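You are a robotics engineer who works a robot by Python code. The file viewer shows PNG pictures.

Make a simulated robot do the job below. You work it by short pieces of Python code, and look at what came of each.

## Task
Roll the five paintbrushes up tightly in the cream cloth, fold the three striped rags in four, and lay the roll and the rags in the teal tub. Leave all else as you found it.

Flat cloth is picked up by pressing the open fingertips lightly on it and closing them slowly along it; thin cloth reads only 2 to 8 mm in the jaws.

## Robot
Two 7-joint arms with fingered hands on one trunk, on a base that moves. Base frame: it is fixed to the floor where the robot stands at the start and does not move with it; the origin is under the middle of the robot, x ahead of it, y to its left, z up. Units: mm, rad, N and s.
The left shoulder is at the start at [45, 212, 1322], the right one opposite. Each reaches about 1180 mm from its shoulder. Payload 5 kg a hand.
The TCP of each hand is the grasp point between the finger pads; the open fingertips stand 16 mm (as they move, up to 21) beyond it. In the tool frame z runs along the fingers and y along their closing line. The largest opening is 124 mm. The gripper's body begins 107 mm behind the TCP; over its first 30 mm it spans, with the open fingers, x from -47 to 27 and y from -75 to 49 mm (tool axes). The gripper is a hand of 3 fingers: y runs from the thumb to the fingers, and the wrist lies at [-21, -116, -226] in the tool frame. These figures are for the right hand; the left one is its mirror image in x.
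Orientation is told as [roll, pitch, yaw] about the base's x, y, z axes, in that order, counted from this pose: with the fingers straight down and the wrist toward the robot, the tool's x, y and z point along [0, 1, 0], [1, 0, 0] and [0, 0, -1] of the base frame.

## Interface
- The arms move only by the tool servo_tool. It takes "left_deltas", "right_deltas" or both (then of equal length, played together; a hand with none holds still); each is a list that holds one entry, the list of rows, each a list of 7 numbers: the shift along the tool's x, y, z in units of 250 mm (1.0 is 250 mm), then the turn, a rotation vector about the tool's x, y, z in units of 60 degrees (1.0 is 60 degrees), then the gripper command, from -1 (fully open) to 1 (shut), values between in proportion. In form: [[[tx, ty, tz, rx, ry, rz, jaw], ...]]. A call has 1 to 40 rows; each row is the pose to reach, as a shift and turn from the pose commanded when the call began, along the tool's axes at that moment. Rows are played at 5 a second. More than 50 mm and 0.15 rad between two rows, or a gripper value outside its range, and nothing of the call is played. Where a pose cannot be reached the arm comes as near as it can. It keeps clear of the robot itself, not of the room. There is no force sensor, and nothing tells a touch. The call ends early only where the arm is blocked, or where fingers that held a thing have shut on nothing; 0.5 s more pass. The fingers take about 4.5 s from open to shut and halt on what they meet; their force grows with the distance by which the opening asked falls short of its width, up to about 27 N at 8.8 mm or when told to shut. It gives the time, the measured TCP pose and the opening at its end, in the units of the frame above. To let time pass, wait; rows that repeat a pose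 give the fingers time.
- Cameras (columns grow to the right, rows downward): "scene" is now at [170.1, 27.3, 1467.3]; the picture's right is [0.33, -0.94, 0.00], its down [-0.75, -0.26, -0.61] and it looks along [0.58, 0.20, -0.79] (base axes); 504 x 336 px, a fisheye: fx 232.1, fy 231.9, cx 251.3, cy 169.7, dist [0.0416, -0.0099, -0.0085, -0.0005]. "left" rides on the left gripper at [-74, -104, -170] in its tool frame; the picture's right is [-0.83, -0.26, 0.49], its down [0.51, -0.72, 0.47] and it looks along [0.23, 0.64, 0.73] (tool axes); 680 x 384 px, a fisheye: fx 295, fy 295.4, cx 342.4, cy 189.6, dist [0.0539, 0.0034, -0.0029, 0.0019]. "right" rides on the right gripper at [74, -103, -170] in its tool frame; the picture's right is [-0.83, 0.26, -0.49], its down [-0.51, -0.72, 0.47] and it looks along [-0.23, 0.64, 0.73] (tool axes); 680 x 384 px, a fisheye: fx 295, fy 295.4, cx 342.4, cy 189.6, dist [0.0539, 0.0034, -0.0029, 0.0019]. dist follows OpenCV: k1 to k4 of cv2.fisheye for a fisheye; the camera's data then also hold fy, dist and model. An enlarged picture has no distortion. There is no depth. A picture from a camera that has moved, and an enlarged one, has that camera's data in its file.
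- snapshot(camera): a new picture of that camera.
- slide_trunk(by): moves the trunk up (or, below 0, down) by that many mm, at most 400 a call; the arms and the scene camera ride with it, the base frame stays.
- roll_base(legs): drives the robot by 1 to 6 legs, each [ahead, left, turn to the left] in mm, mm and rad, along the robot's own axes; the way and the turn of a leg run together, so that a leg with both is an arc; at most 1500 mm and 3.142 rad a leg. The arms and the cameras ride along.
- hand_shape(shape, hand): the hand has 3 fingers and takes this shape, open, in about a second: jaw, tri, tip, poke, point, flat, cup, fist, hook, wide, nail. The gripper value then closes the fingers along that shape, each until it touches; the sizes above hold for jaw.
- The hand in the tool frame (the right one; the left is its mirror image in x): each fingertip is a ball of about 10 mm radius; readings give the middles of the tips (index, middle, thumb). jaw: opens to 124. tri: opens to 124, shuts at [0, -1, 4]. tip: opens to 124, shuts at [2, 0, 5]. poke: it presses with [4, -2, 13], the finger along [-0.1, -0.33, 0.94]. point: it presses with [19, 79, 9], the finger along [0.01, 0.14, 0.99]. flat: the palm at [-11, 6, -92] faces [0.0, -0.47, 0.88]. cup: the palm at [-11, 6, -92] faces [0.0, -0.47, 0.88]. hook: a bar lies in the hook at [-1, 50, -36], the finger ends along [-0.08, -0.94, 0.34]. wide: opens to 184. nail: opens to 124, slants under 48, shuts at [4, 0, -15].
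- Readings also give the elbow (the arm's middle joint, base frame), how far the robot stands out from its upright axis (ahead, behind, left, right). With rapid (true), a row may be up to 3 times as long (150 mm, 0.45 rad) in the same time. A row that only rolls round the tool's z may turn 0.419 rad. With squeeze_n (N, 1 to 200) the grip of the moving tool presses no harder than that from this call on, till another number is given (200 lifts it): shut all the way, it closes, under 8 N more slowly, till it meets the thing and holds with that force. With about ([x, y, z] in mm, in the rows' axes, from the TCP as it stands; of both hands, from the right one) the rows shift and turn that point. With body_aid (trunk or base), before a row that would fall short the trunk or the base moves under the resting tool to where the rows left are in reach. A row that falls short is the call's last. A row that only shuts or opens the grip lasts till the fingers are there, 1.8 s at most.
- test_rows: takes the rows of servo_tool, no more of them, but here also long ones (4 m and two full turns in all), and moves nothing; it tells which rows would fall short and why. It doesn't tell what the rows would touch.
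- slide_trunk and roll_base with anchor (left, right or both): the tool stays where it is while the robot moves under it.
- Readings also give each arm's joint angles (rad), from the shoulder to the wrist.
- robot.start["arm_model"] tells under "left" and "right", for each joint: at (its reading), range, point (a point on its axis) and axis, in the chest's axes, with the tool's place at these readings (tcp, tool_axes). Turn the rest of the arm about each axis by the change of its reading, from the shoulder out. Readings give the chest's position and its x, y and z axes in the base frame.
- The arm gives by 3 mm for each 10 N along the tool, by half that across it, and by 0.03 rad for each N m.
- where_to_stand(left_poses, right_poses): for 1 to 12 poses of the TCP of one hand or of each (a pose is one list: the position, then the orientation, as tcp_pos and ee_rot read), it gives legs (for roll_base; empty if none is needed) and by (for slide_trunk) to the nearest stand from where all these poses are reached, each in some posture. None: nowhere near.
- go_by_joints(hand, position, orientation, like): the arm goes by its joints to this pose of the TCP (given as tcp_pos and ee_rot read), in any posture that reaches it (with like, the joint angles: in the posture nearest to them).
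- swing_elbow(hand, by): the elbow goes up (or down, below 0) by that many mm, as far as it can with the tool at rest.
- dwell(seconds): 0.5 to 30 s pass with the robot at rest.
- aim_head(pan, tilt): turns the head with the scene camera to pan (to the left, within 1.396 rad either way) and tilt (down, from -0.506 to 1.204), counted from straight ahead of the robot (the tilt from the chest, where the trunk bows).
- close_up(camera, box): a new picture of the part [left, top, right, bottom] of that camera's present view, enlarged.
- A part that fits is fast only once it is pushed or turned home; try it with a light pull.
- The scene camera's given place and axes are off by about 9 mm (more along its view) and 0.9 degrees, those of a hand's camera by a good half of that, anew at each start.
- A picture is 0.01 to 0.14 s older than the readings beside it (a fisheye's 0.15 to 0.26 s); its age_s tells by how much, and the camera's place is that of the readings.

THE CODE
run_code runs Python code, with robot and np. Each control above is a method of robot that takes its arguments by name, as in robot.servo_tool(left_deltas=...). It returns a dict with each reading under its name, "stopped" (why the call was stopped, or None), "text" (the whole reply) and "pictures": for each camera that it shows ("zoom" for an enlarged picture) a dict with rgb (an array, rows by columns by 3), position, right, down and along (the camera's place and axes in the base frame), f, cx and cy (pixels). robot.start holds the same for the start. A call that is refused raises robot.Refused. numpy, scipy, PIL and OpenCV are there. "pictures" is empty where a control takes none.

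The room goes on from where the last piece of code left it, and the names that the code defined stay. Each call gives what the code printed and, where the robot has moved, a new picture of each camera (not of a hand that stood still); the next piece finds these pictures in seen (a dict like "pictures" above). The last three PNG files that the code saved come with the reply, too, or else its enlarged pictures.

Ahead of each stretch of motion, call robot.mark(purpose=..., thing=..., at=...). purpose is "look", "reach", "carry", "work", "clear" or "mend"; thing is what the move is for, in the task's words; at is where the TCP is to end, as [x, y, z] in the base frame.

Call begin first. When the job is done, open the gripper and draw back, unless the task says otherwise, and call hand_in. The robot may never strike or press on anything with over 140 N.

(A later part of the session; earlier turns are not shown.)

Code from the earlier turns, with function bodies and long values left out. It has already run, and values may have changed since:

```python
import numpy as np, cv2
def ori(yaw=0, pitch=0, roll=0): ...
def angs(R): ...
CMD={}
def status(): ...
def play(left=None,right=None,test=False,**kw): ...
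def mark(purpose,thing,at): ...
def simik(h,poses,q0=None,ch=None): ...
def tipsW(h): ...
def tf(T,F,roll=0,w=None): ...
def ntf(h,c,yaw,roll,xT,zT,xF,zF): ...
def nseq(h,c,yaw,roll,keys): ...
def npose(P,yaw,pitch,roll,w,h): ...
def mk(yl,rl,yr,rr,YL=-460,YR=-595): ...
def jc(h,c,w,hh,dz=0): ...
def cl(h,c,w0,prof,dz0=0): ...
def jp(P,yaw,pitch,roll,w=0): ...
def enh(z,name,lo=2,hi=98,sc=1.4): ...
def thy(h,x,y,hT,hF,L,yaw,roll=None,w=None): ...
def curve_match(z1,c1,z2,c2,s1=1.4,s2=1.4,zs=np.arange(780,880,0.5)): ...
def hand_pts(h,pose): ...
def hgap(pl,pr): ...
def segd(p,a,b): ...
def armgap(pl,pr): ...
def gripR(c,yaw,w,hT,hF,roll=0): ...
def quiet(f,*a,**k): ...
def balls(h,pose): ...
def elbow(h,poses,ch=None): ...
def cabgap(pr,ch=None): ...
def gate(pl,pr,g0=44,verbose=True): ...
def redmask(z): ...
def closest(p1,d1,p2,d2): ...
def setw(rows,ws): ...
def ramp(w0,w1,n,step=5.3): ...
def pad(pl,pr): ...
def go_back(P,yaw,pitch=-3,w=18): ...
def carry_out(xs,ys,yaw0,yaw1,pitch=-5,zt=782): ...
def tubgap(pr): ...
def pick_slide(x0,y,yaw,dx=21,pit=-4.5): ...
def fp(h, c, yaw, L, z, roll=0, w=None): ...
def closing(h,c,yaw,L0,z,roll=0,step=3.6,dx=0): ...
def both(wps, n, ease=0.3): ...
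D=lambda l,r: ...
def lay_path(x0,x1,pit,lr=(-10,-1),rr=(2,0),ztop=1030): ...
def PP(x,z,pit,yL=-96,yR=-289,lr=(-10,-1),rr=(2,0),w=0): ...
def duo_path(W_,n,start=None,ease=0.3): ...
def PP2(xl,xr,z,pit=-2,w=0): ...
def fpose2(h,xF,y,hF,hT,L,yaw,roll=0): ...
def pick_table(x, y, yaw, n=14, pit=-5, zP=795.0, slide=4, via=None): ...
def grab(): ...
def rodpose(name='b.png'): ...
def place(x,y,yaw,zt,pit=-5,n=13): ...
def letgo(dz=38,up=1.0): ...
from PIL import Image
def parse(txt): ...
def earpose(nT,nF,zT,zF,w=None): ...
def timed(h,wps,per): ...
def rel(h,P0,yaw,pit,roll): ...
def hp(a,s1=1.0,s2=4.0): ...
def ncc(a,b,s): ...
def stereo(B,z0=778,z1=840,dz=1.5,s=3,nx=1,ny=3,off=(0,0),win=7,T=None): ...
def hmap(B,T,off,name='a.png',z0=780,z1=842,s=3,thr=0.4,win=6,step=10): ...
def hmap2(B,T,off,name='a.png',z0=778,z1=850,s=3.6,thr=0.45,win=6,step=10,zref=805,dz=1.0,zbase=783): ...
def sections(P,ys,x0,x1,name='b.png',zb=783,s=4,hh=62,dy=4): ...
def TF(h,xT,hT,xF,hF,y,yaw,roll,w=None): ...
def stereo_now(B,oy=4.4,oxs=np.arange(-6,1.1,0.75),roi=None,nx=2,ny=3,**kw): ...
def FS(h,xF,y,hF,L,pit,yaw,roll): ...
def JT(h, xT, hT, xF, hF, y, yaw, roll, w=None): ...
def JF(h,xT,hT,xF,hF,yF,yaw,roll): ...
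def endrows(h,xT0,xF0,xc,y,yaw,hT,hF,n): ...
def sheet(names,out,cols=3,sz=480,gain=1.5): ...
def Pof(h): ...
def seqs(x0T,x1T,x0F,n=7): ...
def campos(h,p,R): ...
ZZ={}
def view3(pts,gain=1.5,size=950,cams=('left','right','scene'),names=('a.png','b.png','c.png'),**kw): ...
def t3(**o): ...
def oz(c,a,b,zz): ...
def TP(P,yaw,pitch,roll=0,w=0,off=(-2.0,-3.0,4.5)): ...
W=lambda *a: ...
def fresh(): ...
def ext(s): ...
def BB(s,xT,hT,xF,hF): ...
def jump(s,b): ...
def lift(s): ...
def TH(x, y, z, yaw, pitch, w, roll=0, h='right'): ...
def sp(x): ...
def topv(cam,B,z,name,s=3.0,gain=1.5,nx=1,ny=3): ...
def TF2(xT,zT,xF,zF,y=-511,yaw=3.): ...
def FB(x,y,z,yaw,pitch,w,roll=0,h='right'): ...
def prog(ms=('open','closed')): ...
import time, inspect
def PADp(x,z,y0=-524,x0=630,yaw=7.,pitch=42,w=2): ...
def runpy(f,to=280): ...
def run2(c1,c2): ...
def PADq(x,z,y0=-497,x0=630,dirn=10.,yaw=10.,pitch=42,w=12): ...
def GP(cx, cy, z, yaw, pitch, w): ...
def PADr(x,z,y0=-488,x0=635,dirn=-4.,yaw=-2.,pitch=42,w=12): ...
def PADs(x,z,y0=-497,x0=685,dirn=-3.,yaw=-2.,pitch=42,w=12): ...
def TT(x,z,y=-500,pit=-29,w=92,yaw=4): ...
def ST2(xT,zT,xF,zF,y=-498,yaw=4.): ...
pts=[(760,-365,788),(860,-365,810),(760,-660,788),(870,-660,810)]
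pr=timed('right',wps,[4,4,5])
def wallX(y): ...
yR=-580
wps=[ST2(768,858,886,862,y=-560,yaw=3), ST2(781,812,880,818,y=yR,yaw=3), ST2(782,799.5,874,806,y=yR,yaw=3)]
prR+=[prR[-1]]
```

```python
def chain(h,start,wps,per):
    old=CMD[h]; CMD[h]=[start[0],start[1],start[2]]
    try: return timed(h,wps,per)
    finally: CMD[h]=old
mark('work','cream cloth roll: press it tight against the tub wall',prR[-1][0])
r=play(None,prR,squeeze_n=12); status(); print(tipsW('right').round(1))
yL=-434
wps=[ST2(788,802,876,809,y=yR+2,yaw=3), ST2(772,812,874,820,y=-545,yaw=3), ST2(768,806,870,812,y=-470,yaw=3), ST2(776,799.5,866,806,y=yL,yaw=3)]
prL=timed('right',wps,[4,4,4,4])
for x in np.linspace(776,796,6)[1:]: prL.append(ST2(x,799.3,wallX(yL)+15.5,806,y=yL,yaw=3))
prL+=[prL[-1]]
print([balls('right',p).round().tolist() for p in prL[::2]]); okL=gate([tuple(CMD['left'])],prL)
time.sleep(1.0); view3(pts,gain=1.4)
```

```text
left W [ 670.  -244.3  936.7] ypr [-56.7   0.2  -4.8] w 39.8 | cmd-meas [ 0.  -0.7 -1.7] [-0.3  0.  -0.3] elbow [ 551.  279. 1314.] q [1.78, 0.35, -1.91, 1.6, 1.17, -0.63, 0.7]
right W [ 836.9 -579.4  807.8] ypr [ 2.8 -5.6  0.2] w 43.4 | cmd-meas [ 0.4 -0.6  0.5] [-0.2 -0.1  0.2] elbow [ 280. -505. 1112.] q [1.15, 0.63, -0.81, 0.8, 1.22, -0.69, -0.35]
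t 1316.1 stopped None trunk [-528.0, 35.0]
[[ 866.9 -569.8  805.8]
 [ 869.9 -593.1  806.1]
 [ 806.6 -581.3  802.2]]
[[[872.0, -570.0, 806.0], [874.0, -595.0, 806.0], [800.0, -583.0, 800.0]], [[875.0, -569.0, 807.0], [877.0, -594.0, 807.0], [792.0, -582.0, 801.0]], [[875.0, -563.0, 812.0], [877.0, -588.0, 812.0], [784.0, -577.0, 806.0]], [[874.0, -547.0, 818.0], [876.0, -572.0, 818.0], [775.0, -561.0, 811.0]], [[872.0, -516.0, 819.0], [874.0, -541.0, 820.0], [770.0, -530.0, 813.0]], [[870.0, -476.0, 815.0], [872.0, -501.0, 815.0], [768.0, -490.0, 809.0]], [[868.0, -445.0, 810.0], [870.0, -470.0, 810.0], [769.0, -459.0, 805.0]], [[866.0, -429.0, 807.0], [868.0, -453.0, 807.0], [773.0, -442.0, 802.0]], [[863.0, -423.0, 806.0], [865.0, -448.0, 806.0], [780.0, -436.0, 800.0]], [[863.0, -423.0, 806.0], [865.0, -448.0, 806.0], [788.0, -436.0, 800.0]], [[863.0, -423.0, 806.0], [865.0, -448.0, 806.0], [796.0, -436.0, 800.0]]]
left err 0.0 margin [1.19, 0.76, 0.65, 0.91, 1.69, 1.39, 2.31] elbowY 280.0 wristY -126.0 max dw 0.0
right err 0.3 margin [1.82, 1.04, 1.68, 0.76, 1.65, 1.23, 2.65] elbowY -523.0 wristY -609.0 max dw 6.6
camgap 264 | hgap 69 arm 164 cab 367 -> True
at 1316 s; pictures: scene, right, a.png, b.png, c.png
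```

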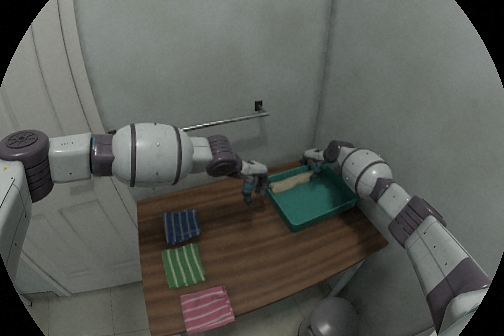

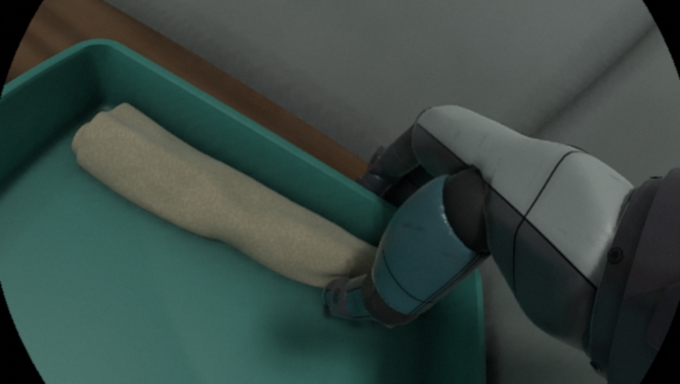

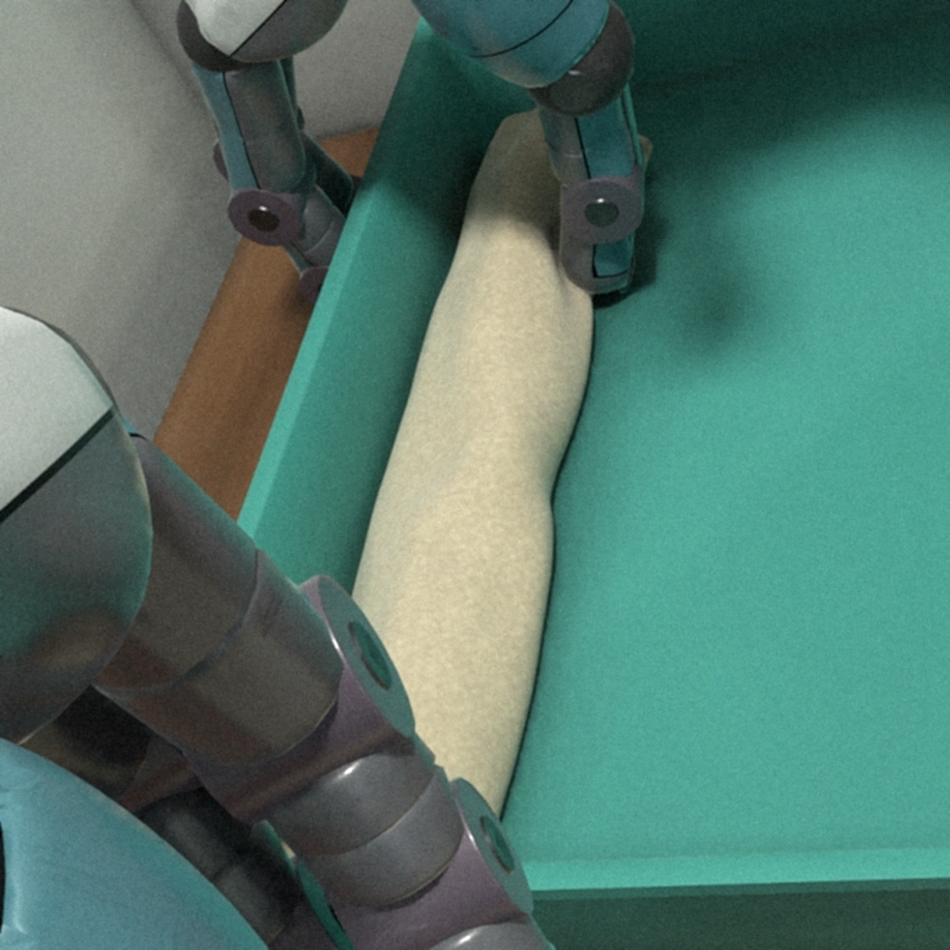

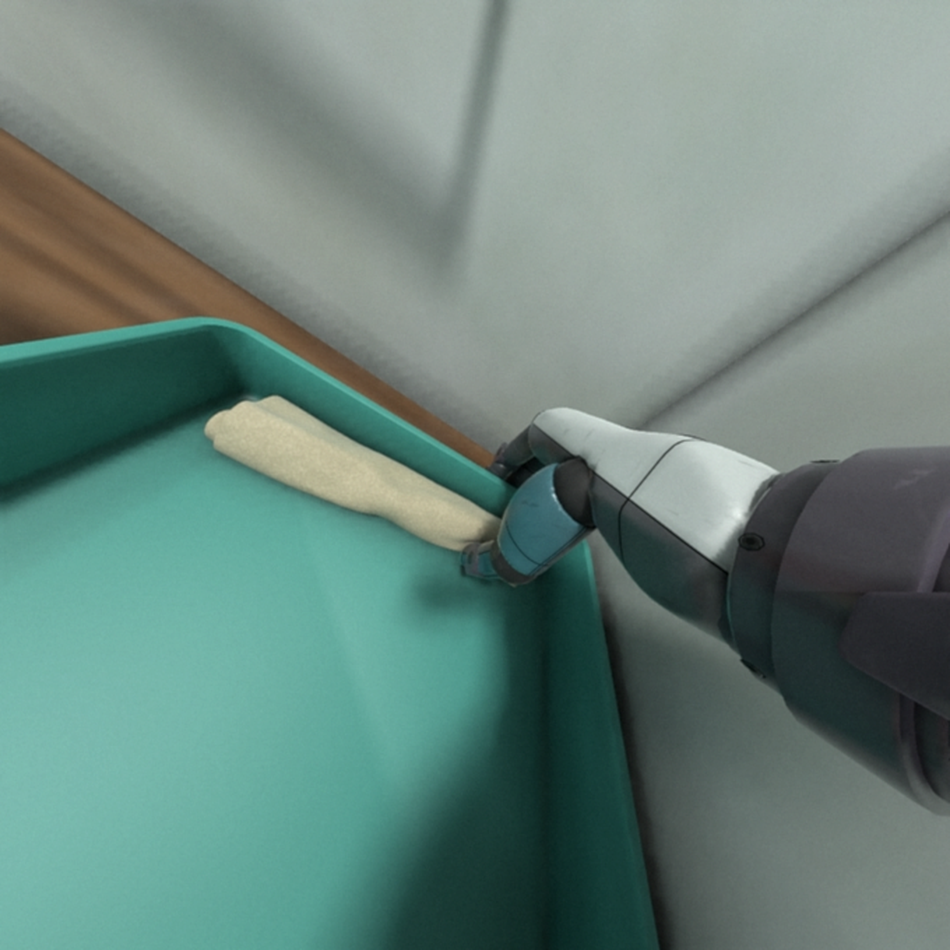

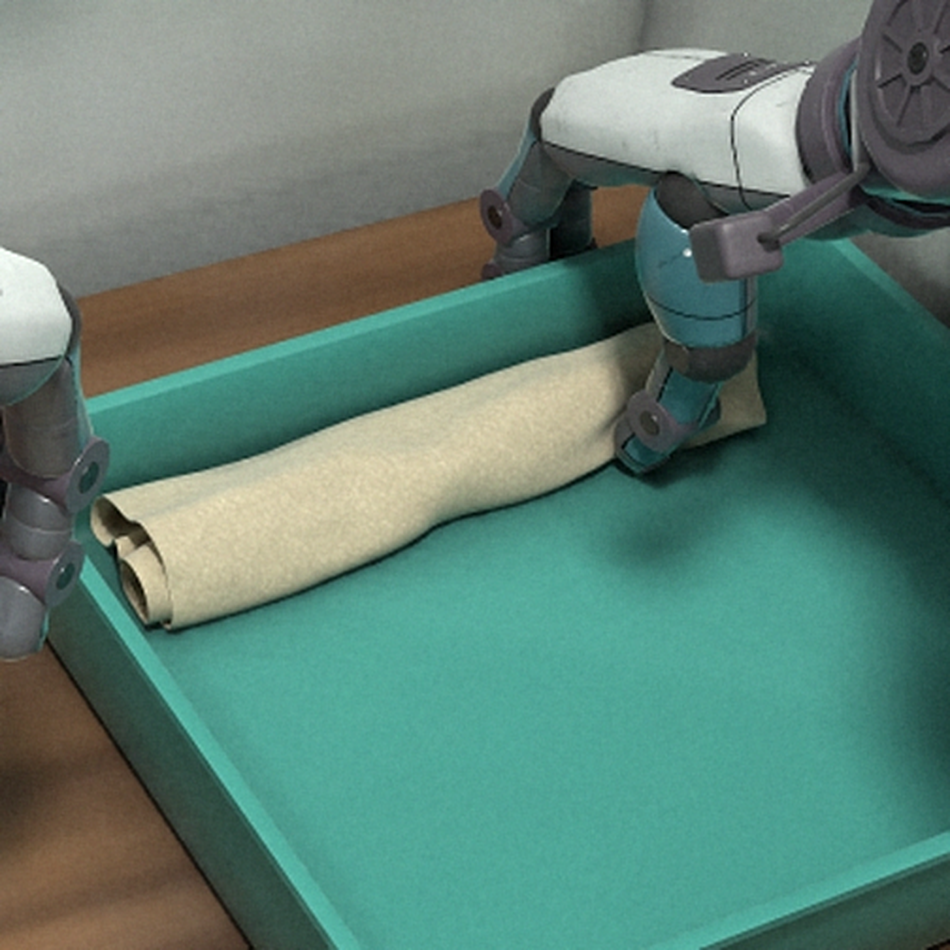

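```python
wps=[ST2(788,803,876,809,y=yR+2,yaw=3), ST2(770,812,874,820,y=-545,yaw=3), ST2(764,806,870,812,y=-470,yaw=3), ST2(770,799.5,866,806,y=yL,yaw=3)]
prL=timed('right',wps,[4,4,4,4])
for x in np.linspace(770,794,7)[1:]: prL.append(ST2(x,799.3,wallX(yL)+15.5,806,y=yL,yaw=3))
prL+=[prL[-1]]
if gate([tuple(CMD['left'])],prL):
    mark('work','cream cloth roll: press it tight against the tub wall',prL[-1][0])
    r=play(None,prL,squeeze_n=12); status(); print(tipsW('right').round(1))
    time.sleep(1.0); view3(pts,gain=1.4)
```

```text
left err 0.0 margin [1.19, 0.76, 0.65, 0.91, 1.69, 1.39, 2.31] elbowY 280.0 wristY -126.0 max dw 0.0
right err 0.3 margin [1.81, 1.03, 1.68, 0.76, 1.65, 1.23, 2.65] elbowY -524.0 wristY -609.0 max dw 6.6
camgap 263 | hgap 68 arm 164 cab 366 -> True
left W [ 669.9 -244.3  936.8] ypr [-56.7   0.2  -4.8] w 39.8 | cmd-meas [ 0.1 -0.7 -1.8] [-0.3  0.  -0.3] elbow [ 551.  279. 1314.] q [1.78, 0.35, -1.91, 1.6, 1.17, -0.63, 0.7]
right W [ 828.7 -433.7  807.9] ypr [ 2.9 -5.6 -0.1] w 49.0 | cmd-meas [-0.4 -0.4  0.4] [0.1 0.1 0.1] elbow [ 256. -502. 1083.] q [1.06, 0.64, -0.88, 1.16, 0.85, -0.74, 0.16]
t 1321.5 stopped None trunk [-528.0, 35.0]
[[ 862.8 -424.   805.9]
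 [ 864.  -447.8  806.1]
 [ 793.4 -435.8  800.2]]
at 1321 s; pictures: scene, right, a.png, b.png, c.png
```

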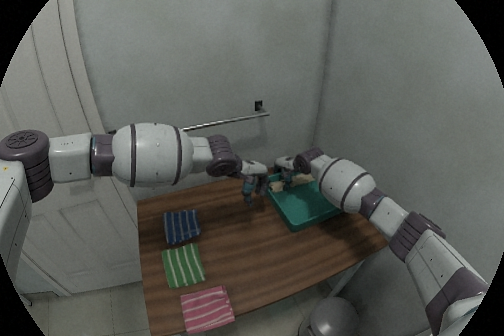

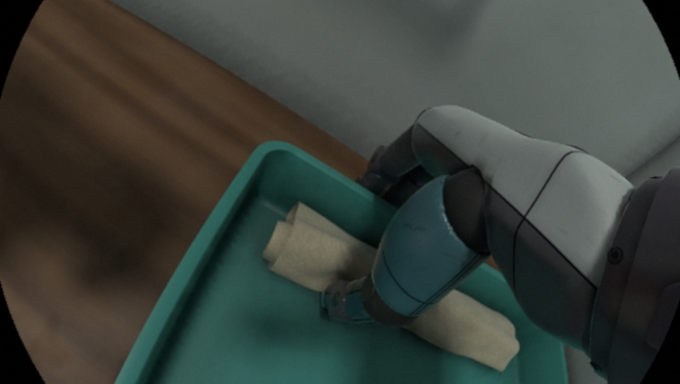

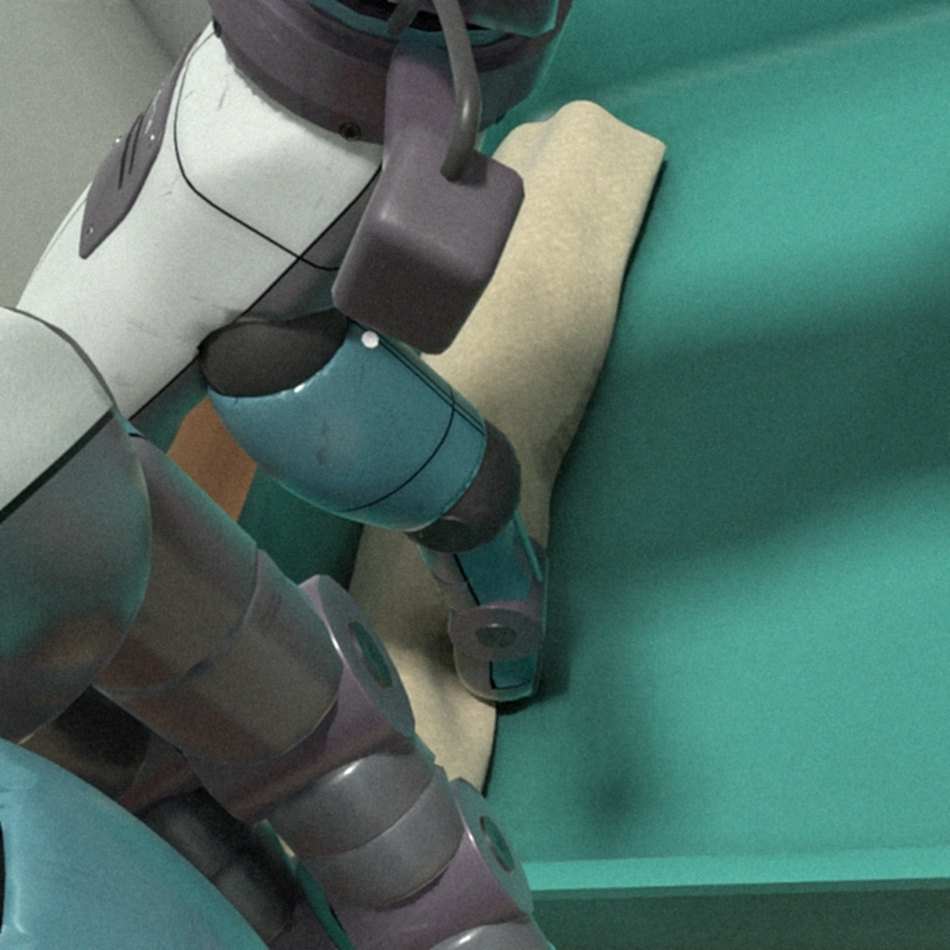

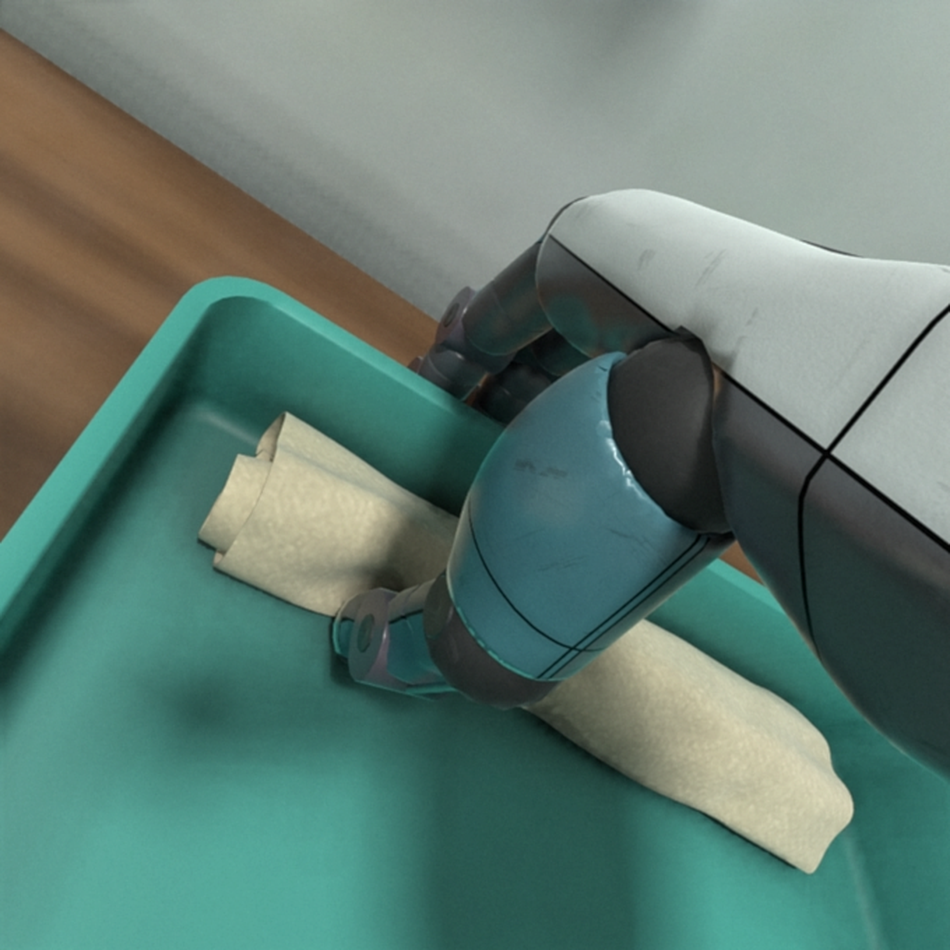

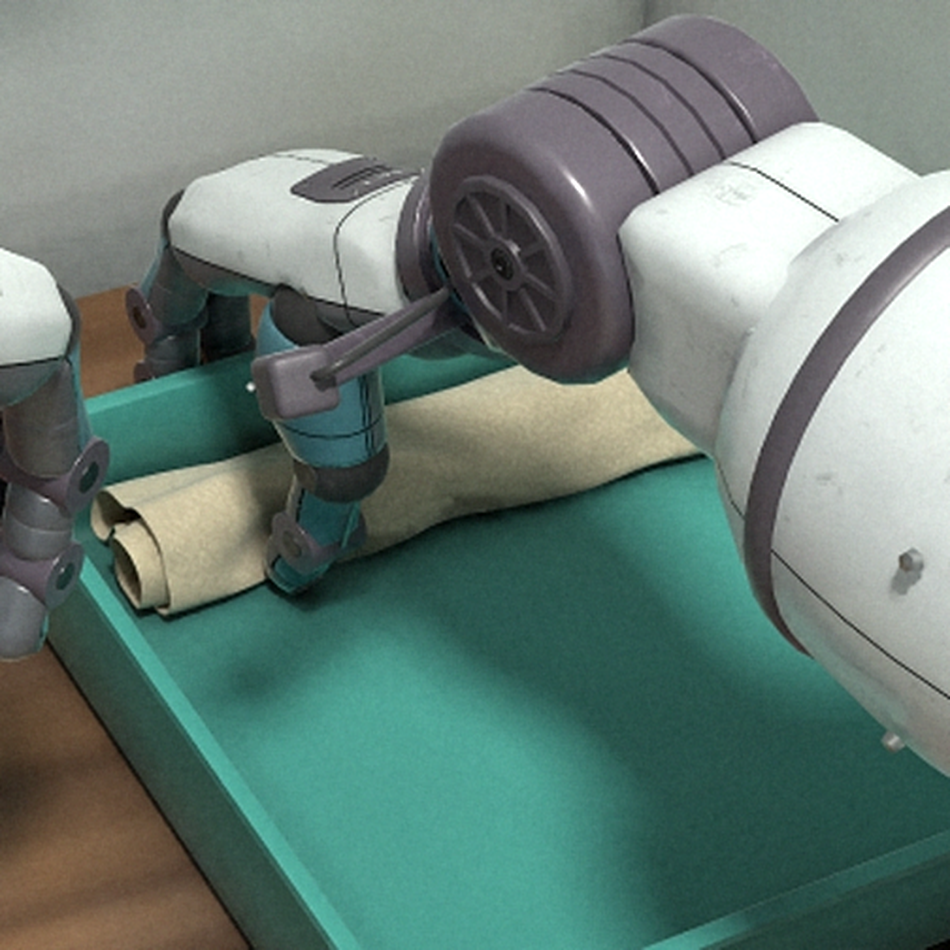

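```python
topv('scene',(330,870,-110,160),785,'a.png',s=2.0,gain=1.5,nx=3,ny=1)
view3([(340,-80,780),(340,130,780),(660,-80,780),(660,130,780)],gain=1.5,cams=('scene',),names=('b.png',))
view3([(500,-60,780),(500,130,780),(850,-60,780),(850,130,780)],gain=1.9,cams=('scene',),names=('c.png',))
```

```text
at 1321 s; pictures: a.png, b.png, c.png
```

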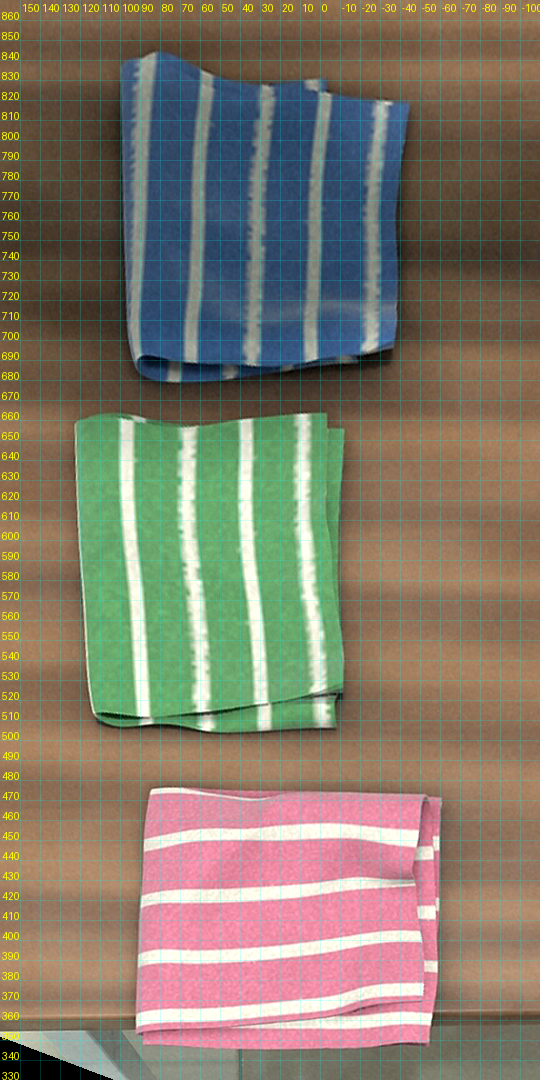

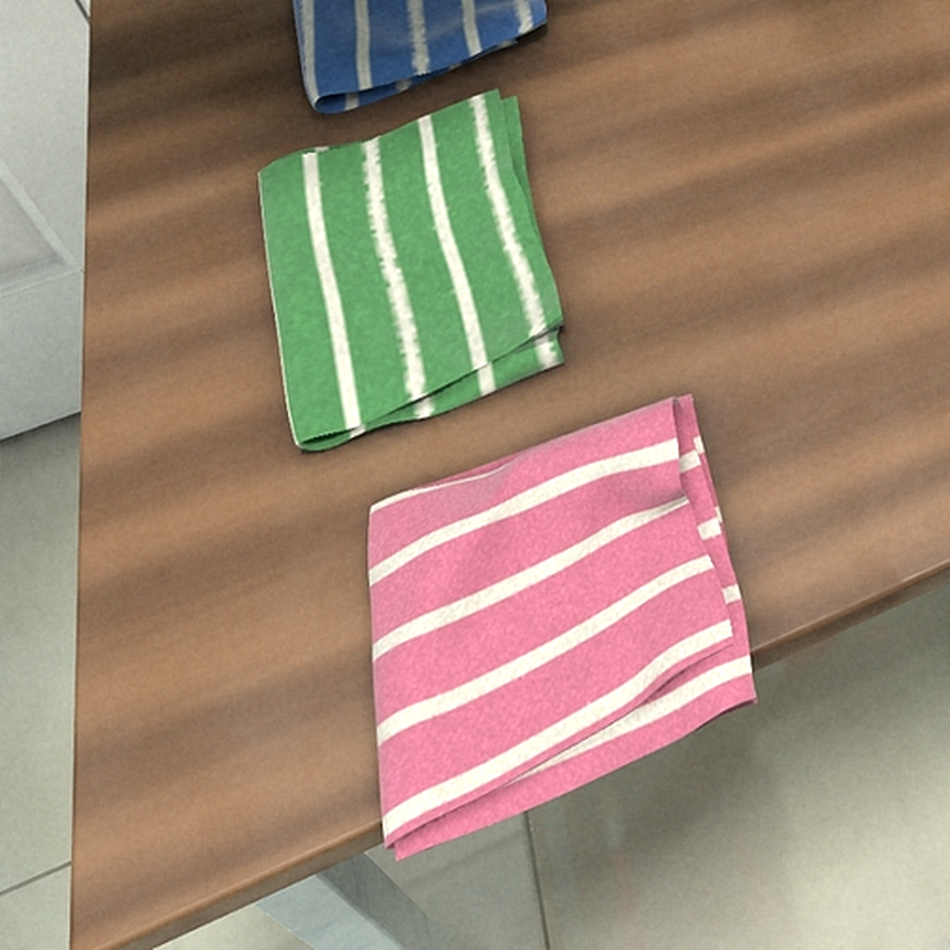

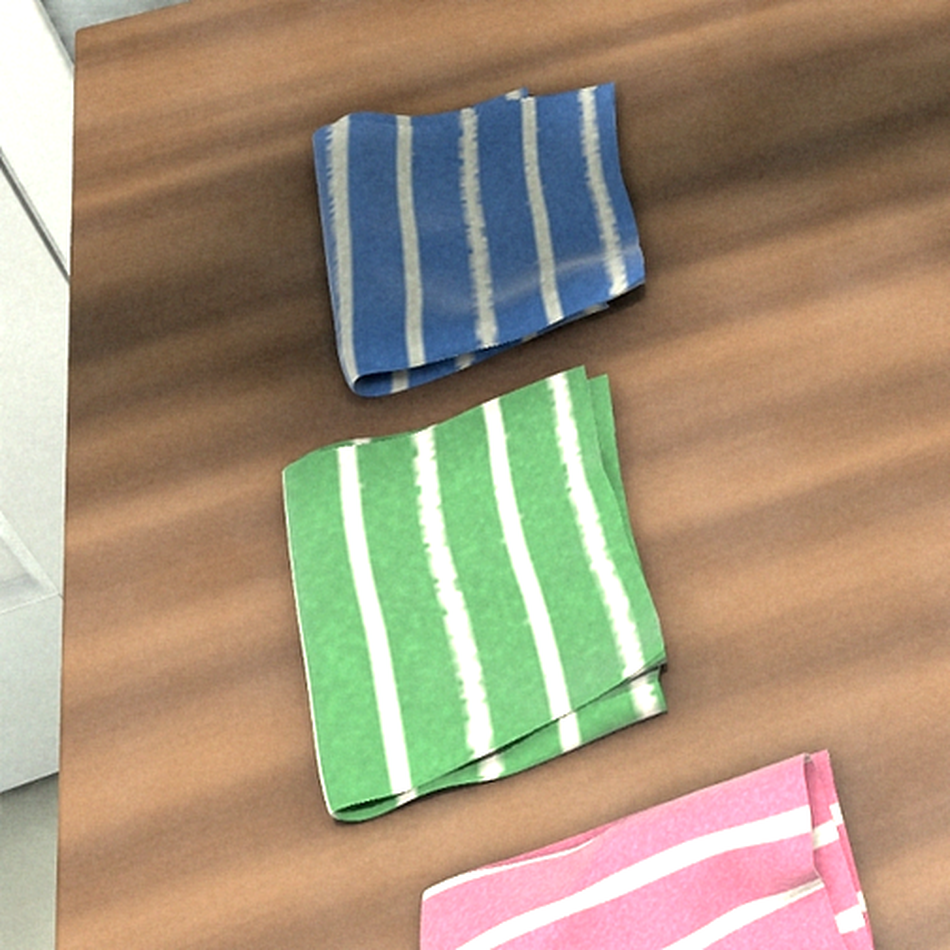

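```python
def RG(x,yT,zT,yF,zF,yaw=88.,roll=0):
    # right jaw across a fold that runs along X: thumb ball at (x,yT,zT), finger balls at yF,zF
    t=1/np.tan(np.radians(yaw)); return tuple(tf((x,yT,zT),(x+(yF-yT)*t,yF,zF),roll=roll))
wr=[ST2(778,802,867,809,y=yL,yaw=3), ST2(768,850,866,858,y=-425,yaw=6), GP(770,-330,915,25,-3,66), GP(765,-100,900,65,-2,52), RG(762,50,835,113,832), RG(762,50,806,113,803)]
pr=timed('right',wr,[4,4,5,7,7,4])
wl=[(np.array([620,-120,975.]),ori(-48,0,-3),60),(np.array([520,170,1010.]),ori(-30,0,0),95),(np.array([400,340,1010.]),ori(-15,0,0),124)]
pl=timed('left',wl,[6,9,9]); pl=pl+[pl[-1]]*(len(pr)-len(pl))
print(len(pr),[balls('right',p).round().tolist() for p in pr[::4]], np.round(angs(pr[-1][1]),1))
print(gate(pl,pr)); o=simik('left',pl); print([np.round(x[1][3]).tolist() for x in o[::5]]); o=simik('right',pr); print([np.round(x[1][3]).tolist() for x in o[::5]])
```

```text
31 [[[863.0, -423.0, 804.0], [865.0, -448.0, 804.0], [789.0, -436.0, 798.0]], [[868.0, -423.0, 817.0], [870.0, -448.0, 817.0], [776.0, -437.0, 811.0]], [[856.0, -398.0, 872.0], [860.0, -422.0, 872.0], [762.0, -421.0, 866.0]], [[805.0, -302.0, 917.0], [816.0, -324.0, 917.0], [730.0, -347.0, 913.0]], [[779.0, -168.0, 920.0], [797.0, -184.0, 920.0], [733.0, -232.0, 918.0]], [[768.0, -28.0, 892.0], [792.0, -37.0, 892.0], [752.0, -98.0, 891.0]], [[758.0, 84.0, 850.0], [783.0, 82.0, 850.0], [761.0, 17.0, 853.0]], [[755.0, 120.0, 815.0], [780.0, 120.0, 815.0], [762.0, 56.0, 819.0]]] [88.   2.7  0. ]
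left err 40.9 margin [1.04, 0.59, 0.55, 0.01, 1.75, 1.06, 1.9] elbowY 299.0 wristY -109.0 max dw 3.9
right err 0.3 margin [1.7, 0.45, 1.4, 0.91, 1.45, 0.82, 1.96] elbowY -541.0 wristY -464.0 max dw 4.9
camgap 286 | hgap 91 arm 180 cab 367 -> False
False
[[549.0, 299.0, 1318.0], [520.0, 407.0, 1336.0], [426.0, 554.0, 1347.0], [257.0, 671.0, 1339.0], [94.0, 705.0, 1324.0], [-0.0, 700.0, 1323.0], [-0.0, 700.0, 1323.0]]
[[255.0, -503.0, 1083.0], [252.0, -513.0, 1093.0], [238.0, -539.0, 1115.0], [274.0, -513.0, 1115.0], [357.0, -404.0, 1103.0], [408.0, -280.0, 1105.0], [407.0, -255.0, 1095.0]]
at 1321 s; pictures: none, as the robot has not moved
```

```python
im=Image.fromarray(robot.start['pictures']['scene']['rgb']).resize((1008,672)); im.save('a.png')
s_=robot.snapshot(camera='scene'); Image.fromarray(s_['pictures']['scene']['rgb']).resize((1008,672)).save('b.png')
for end,yw in [((560,330,960),-25),((600,340,950),-35),((520,350,940),-20)]:
    wl=[(np.array([650,-130,965.]),ori(-50,0,-3),60),(np.array([600,130,985.]),ori(-38,0,0),95),(np.array(end,float),ori(yw,0,0),124)]
    pl=timed('left',wl,[6,9,9]); pl=pl+[pl[-1]]*(len(pr)-len(pl))
    gate(pl,pr); o=simik('left',pl); print([np.round(x[1][3]).tolist() for x in o[::6]])
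```

```text
left err 0.0 margin [1.05, 0.79, 0.5, 0.23, 1.73, 1.22, 2.05] elbowY 296.0 wristY -110.0 max dw 3.9
right err 0.3 margin [1.7, 0.45, 1.4, 0.91, 1.45, 0.82, 1.96] elbowY -541.0 wristY -464.0 max dw 4.9
camgap 282 | hgap 88 arm 179 cab 367 -> True
[[549.0, 296.0, 1317.0], [516.0, 415.0, 1338.0], [413.0, 567.0, 1349.0], [270.0, 665.0, 1340.0], [169.0, 697.0, 1329.0], [169.0, 697.0, 1329.0]]
left err 0.0 margin [1.02, 0.79, 0.47, 0.26, 1.69, 1.2, 2.03] elbowY 296.0 wristY -110.0 max dw 3.9
right err 0.3 margin [1.7, 0.45, 1.4, 0.91, 1.45, 0.82, 1.96] elbowY -541.0 wristY -464.0 max dw 4.9
camgap 282 | hgap 88 arm 179 cab 367 -> True
[[549.0, 296.0, 1317.0], [516.0, 415.0, 1338.0], [413.0, 567.0, 1348.0], [275.0, 662.0, 1342.0], [199.0, 690.0, 1332.0], [199.0, 690.0, 1332.0]]
left err 0.0 margin [1.06, 0.79, 0.47, 0.18, 1.73, 1.22, 2.07] elbowY 297.0 wristY -110.0 max dw 3.9
right err 0.3 margin [1.7, 0.45, 1.4, 0.91, 1.45, 0.82, 1.96] elbowY -541.0 wristY -464.0 max dw 4.9
camgap 282 | hgap 88 arm 179 cab 367 -> True
[[549.0, 297.0, 1317.0], [516.0, 415.0, 1338.0], [414.0, 566.0, 1350.0], [258.0, 670.0, 1336.0], [128.0, 703.0, 1326.0], [128.0, 703.0, 1326.0]]
at 1321 s; pictures: a.png, b.png
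```

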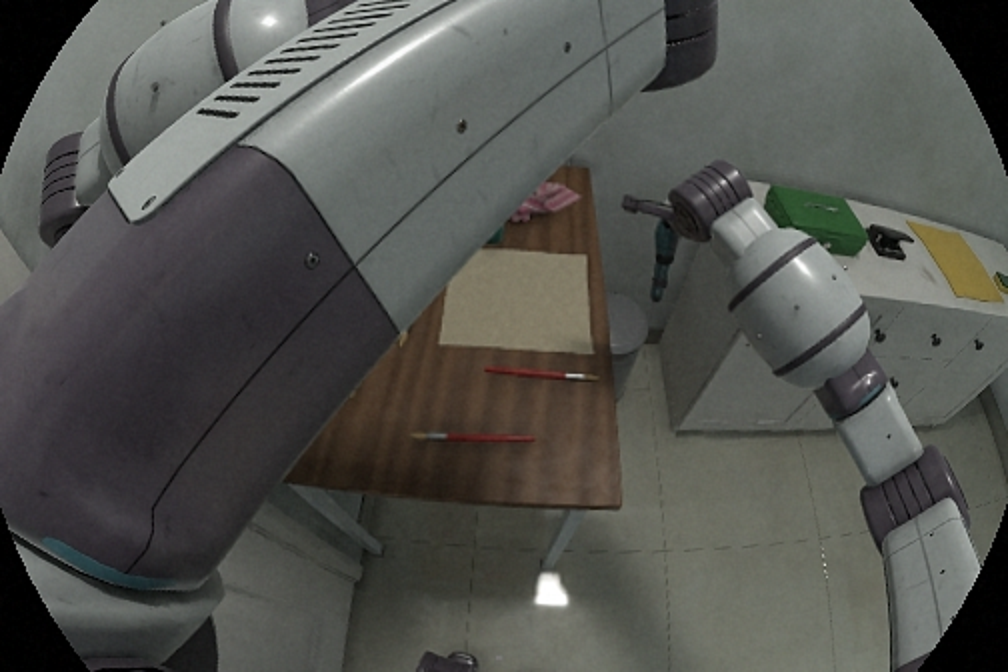

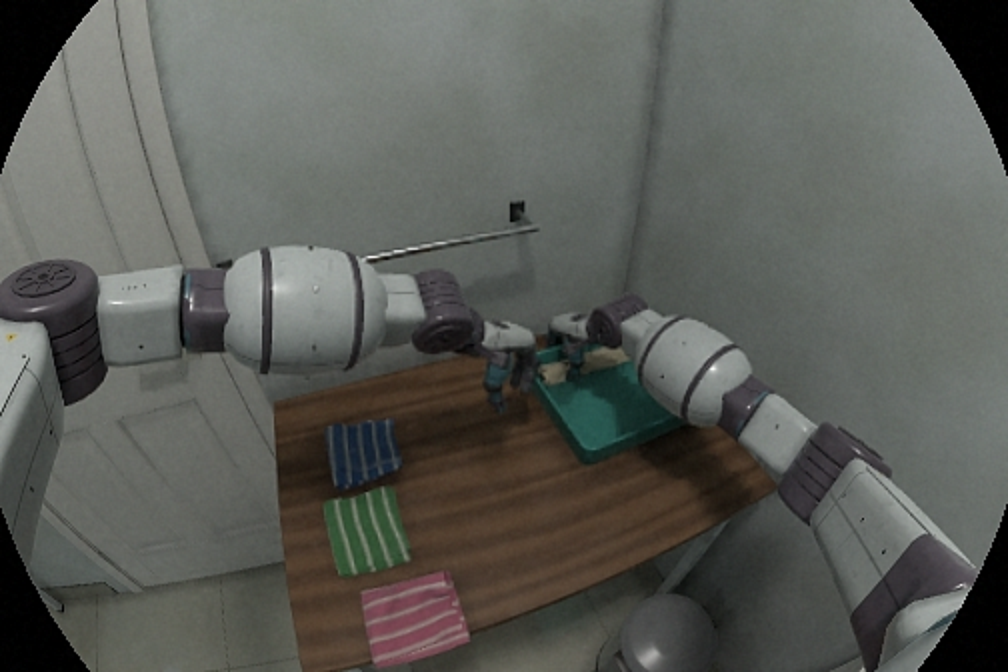

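```python
wr=[ST2(780,805,867,812,y=yL,yaw=3), ST2(768,850,866,858,y=-425,yaw=6), GP(770,-330,915,25,-3,66), GP(765,-100,900,65,-2,52), RG(762,42,838,105,835), RG(762,50,808,113,805)]
pr=timed('right',wr,[4,4,5,7,7,4])
wl=[(np.array([650,-130,965.]),ori(-50,0,-3),60),(np.array([610,130,980.]),ori(-42,0,0),95),(np.array([600,340,950.]),ori(-35,0,0),124)]
pl=timed('left',wl,[6,9,9]); pl=pl+[pl[-1]]*(len(pr)-len(pl))
if gate(pl,pr):
    mark('reach','blue striped rag',pr[-1][0])
    r=play(pl,pr,squeeze_n=200); status(); print(tipsW('right').round(1), balls('right',CMD['right']).round(1))
    time.sleep(1.0)
    view3([(680,120,780),(840,120,780),(680,-40,780),(840,-40,800)],gain=1.6)
```

```text
left err 0.0 margin [1.0, 0.79, 0.45, 0.31, 1.69, 1.25, 2.08] elbowY 296.0 wristY -110.0 max dw 3.9
right err 0.2 margin [1.7, 0.46, 1.4, 0.91, 1.44, 0.82, 1.96] elbowY -541.0 wristY -464.0 max dw 4.4
camgap 282 | hgap 88 arm 179 cab 368 -> True
left W [598.9 340.2 952.8] ypr [-34.8   0.    0. ] w 120.1 | cmd-meas [ 1.1 -0.2 -2.8] [ 0.   0.  -0.2] elbow [ 197.  690. 1331.] q [1.92, 1.56, -2.06, 2.13, 1.17, -0.6, 0.29]
right W [763.4  82.  809.9] ypr [88.   2.8  0.2] w 43.5 | cmd-meas [-0.3 -0.3  1. ] [ 0.1 -0.2 -0. ] elbow [ 407. -254. 1095.] q [1.25, 0.05, -1.16, 0.94, 1.41, -1.16, -1.04]
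t 1328.2 stopped None trunk [-528.0, 35.0]
[[756.8 113.2 803. ]
 [779.8 114.2 803.4]
 [762.1  49.6 807.3]] [[755.2 113.3 803.7]
 [780.2 112.9 803.6]
 [762.   49.5 807.7]]
at 1328 s; pictures: scene, right, left, a.png, b.png, c.png
```

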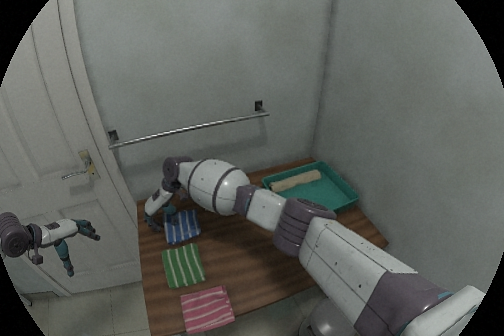

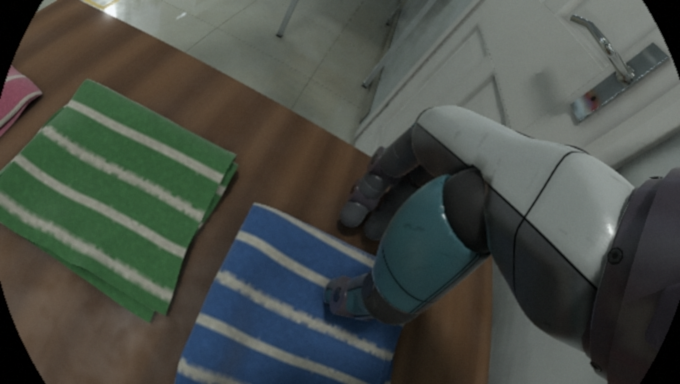

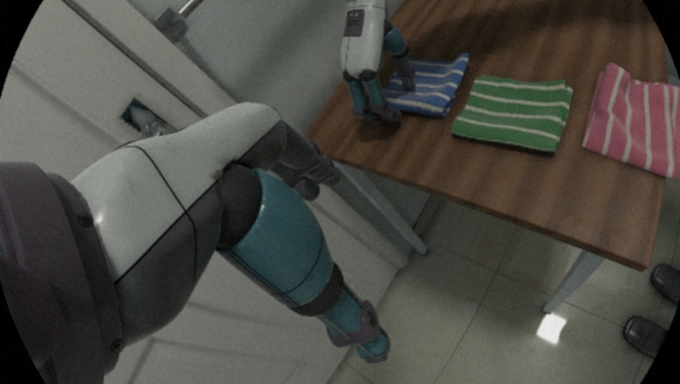

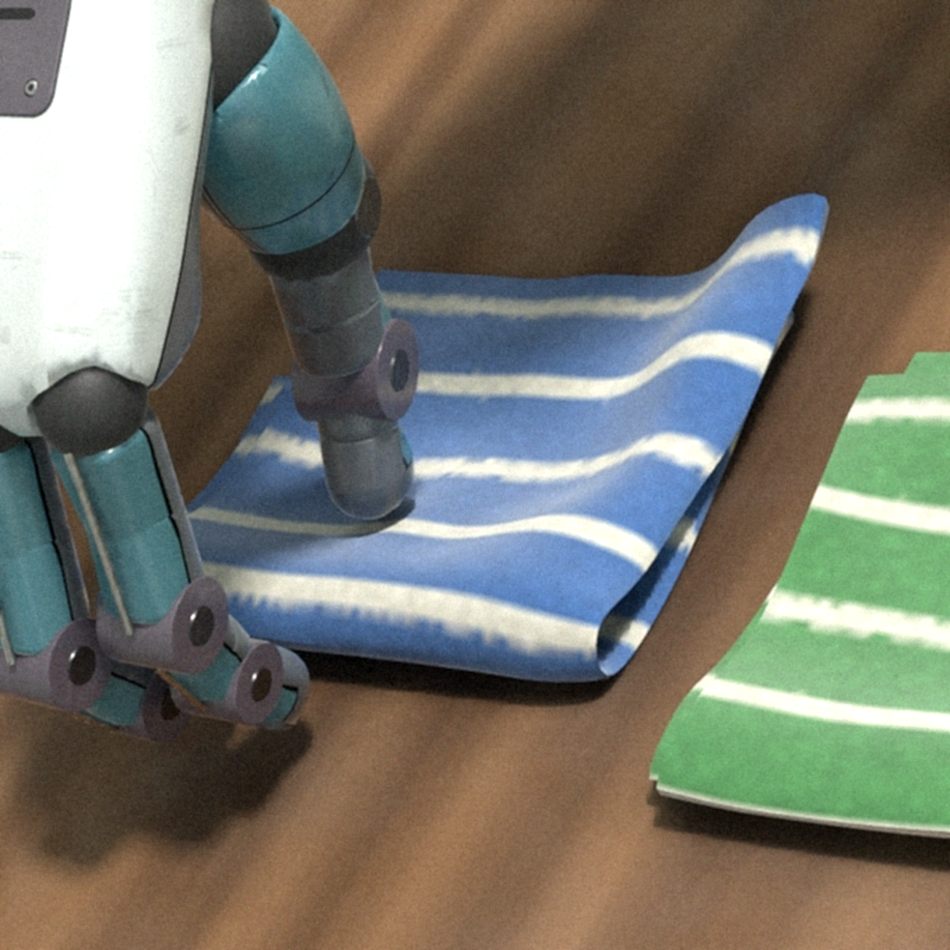

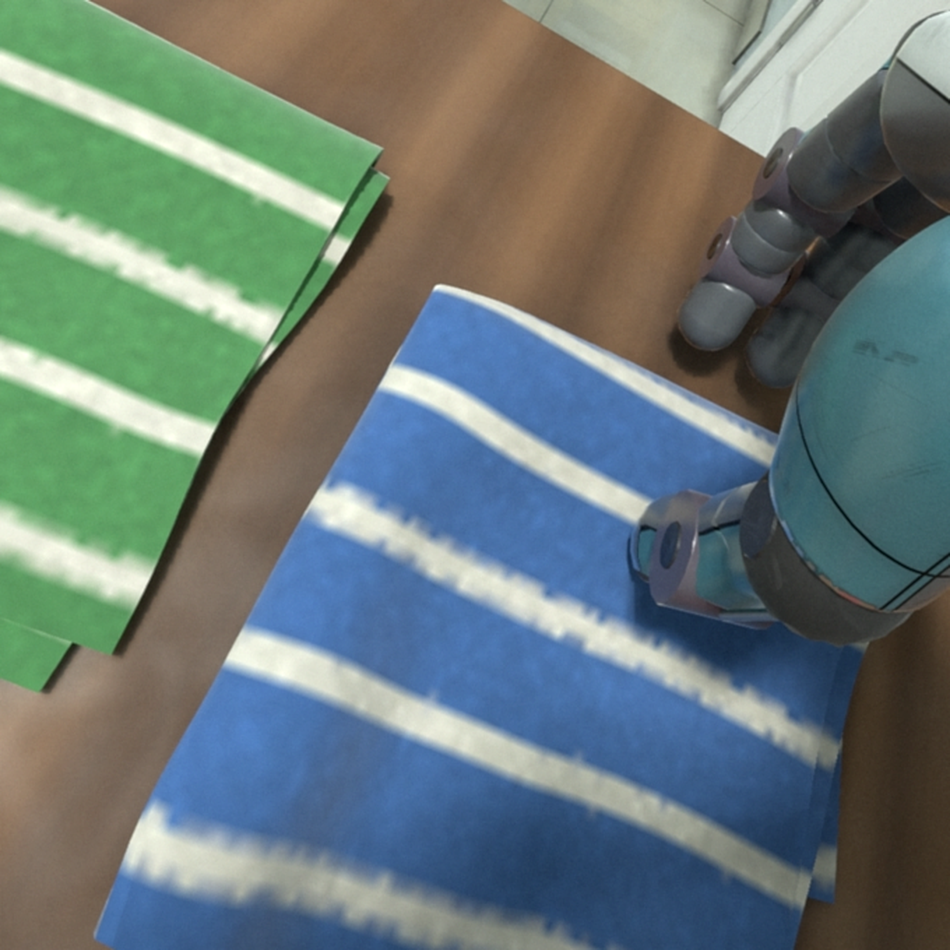

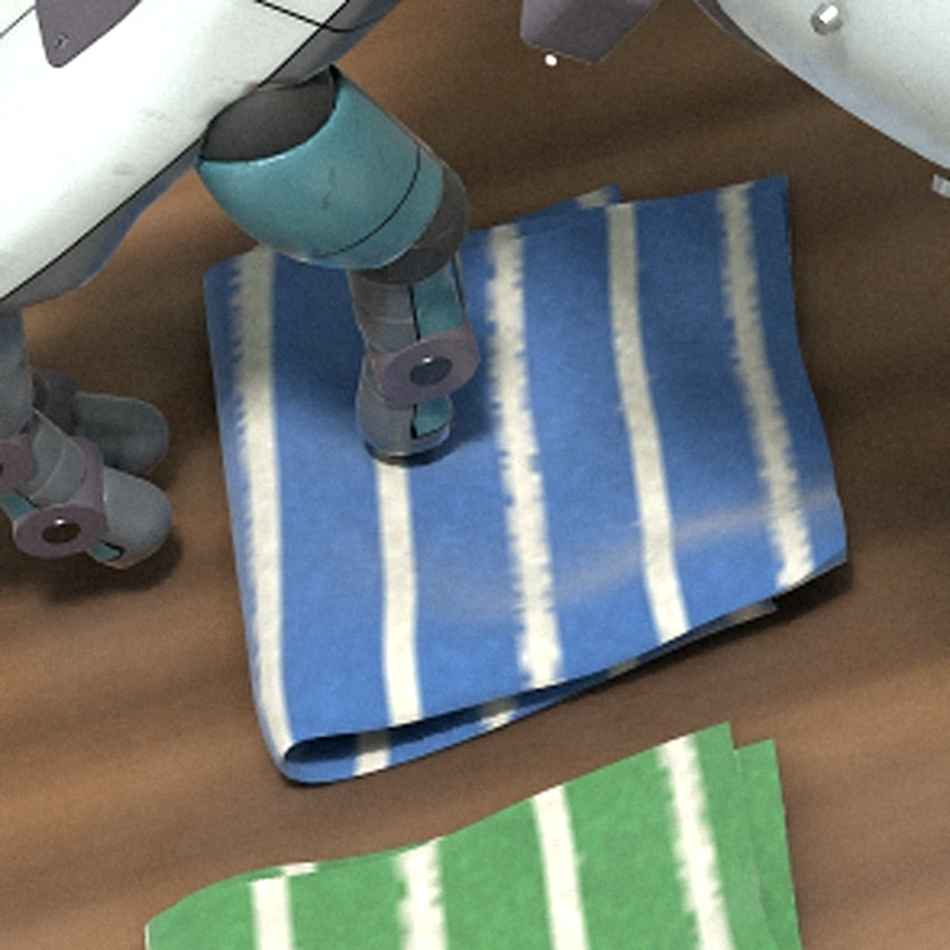

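```python
def RB2(x,yT,zT,yF,zF,yaw=88.,w=None):
    # like RG, but corrected so that the model's ball centres lie at the asked heights
    p=list(RG(x,yT,zT,yF,zF,yaw))
    for k in range(3):
        b=balls('right',p); eT=b[2,2]-zT; eF=b[:2,2].mean()-zF
        if k==0: a,c=zT,zF
        a-=eT; c-=eF; p=list(RG(x,yT,a,yF,c,yaw))
    if w is not None: p[2]=w
    return tuple(p)
pr=[RB2(762,51,802,113,798.5),RB2(762,52,797.5,113,793.8),RB2(762,52,795.3,112,791.6)]
for y in np.linspace(112,88,8)[1:]: pr.append(RB2(762,52,795.0,y,791.4))
pr+=[pr[-1]]
if gate([tuple(CMD['left'])],pr):
    mark('reach','blue striped rag',pr[-1][0])
    r=play(None,pr); status(); print(tipsW('right').round(1), balls('right',CMD['right']).round(1))
    time.sleep(0.7)
    bp=[(680,120,780),(840,120,780),(680,-40,780),(840,-40,800)]
    view3(bp,gain=1.6)
```

```text
left err 0.0 margin [1.05, 1.01, 0.5, 0.39, 1.69, 1.41, 2.71] elbowY 690.0 wristY 424.0 max dw 0.0
right err 0.0 margin [1.72, 0.45, 1.4, 0.89, 1.45, 0.85, 1.94] elbowY -257.0 wristY -30.0 max dw 3.4
camgap 434 | hgap 212 arm 347 cab 505 -> True
left W [598.6 340.2 952.7] ypr [-34.8   0.    0. ] w 120.1 | cmd-meas [ 1.4 -0.2 -2.7] [ 0.   0.  -0.2] elbow [ 197.  690. 1331.] q [1.92, 1.56, -2.06, 2.13, 1.17, -0.6, 0.29]
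right W [763.   71.3 798.4] ypr [87.9  3.7  0.1] w 16.1 | cmd-meas [-0.4 -1.  -0.7] [-0.3 -0.1  0.1] elbow [ 405. -257. 1091.] q [1.24, 0.06, -1.16, 0.93, 1.4, -1.16, -1.06]
t 1330.8 stopped None trunk [-528.0, 35.0]
[[755.2  85.1 793.6]
 [778.3  86.1 793.2]
 [761.6  60.6 798.3]] [[754.3  88.3 791.4]
 [779.3  87.9 791.4]
 [762.   51.5 795. ]]
at 1331 s; pictures: scene, right, a.png, b.png, c.png
```

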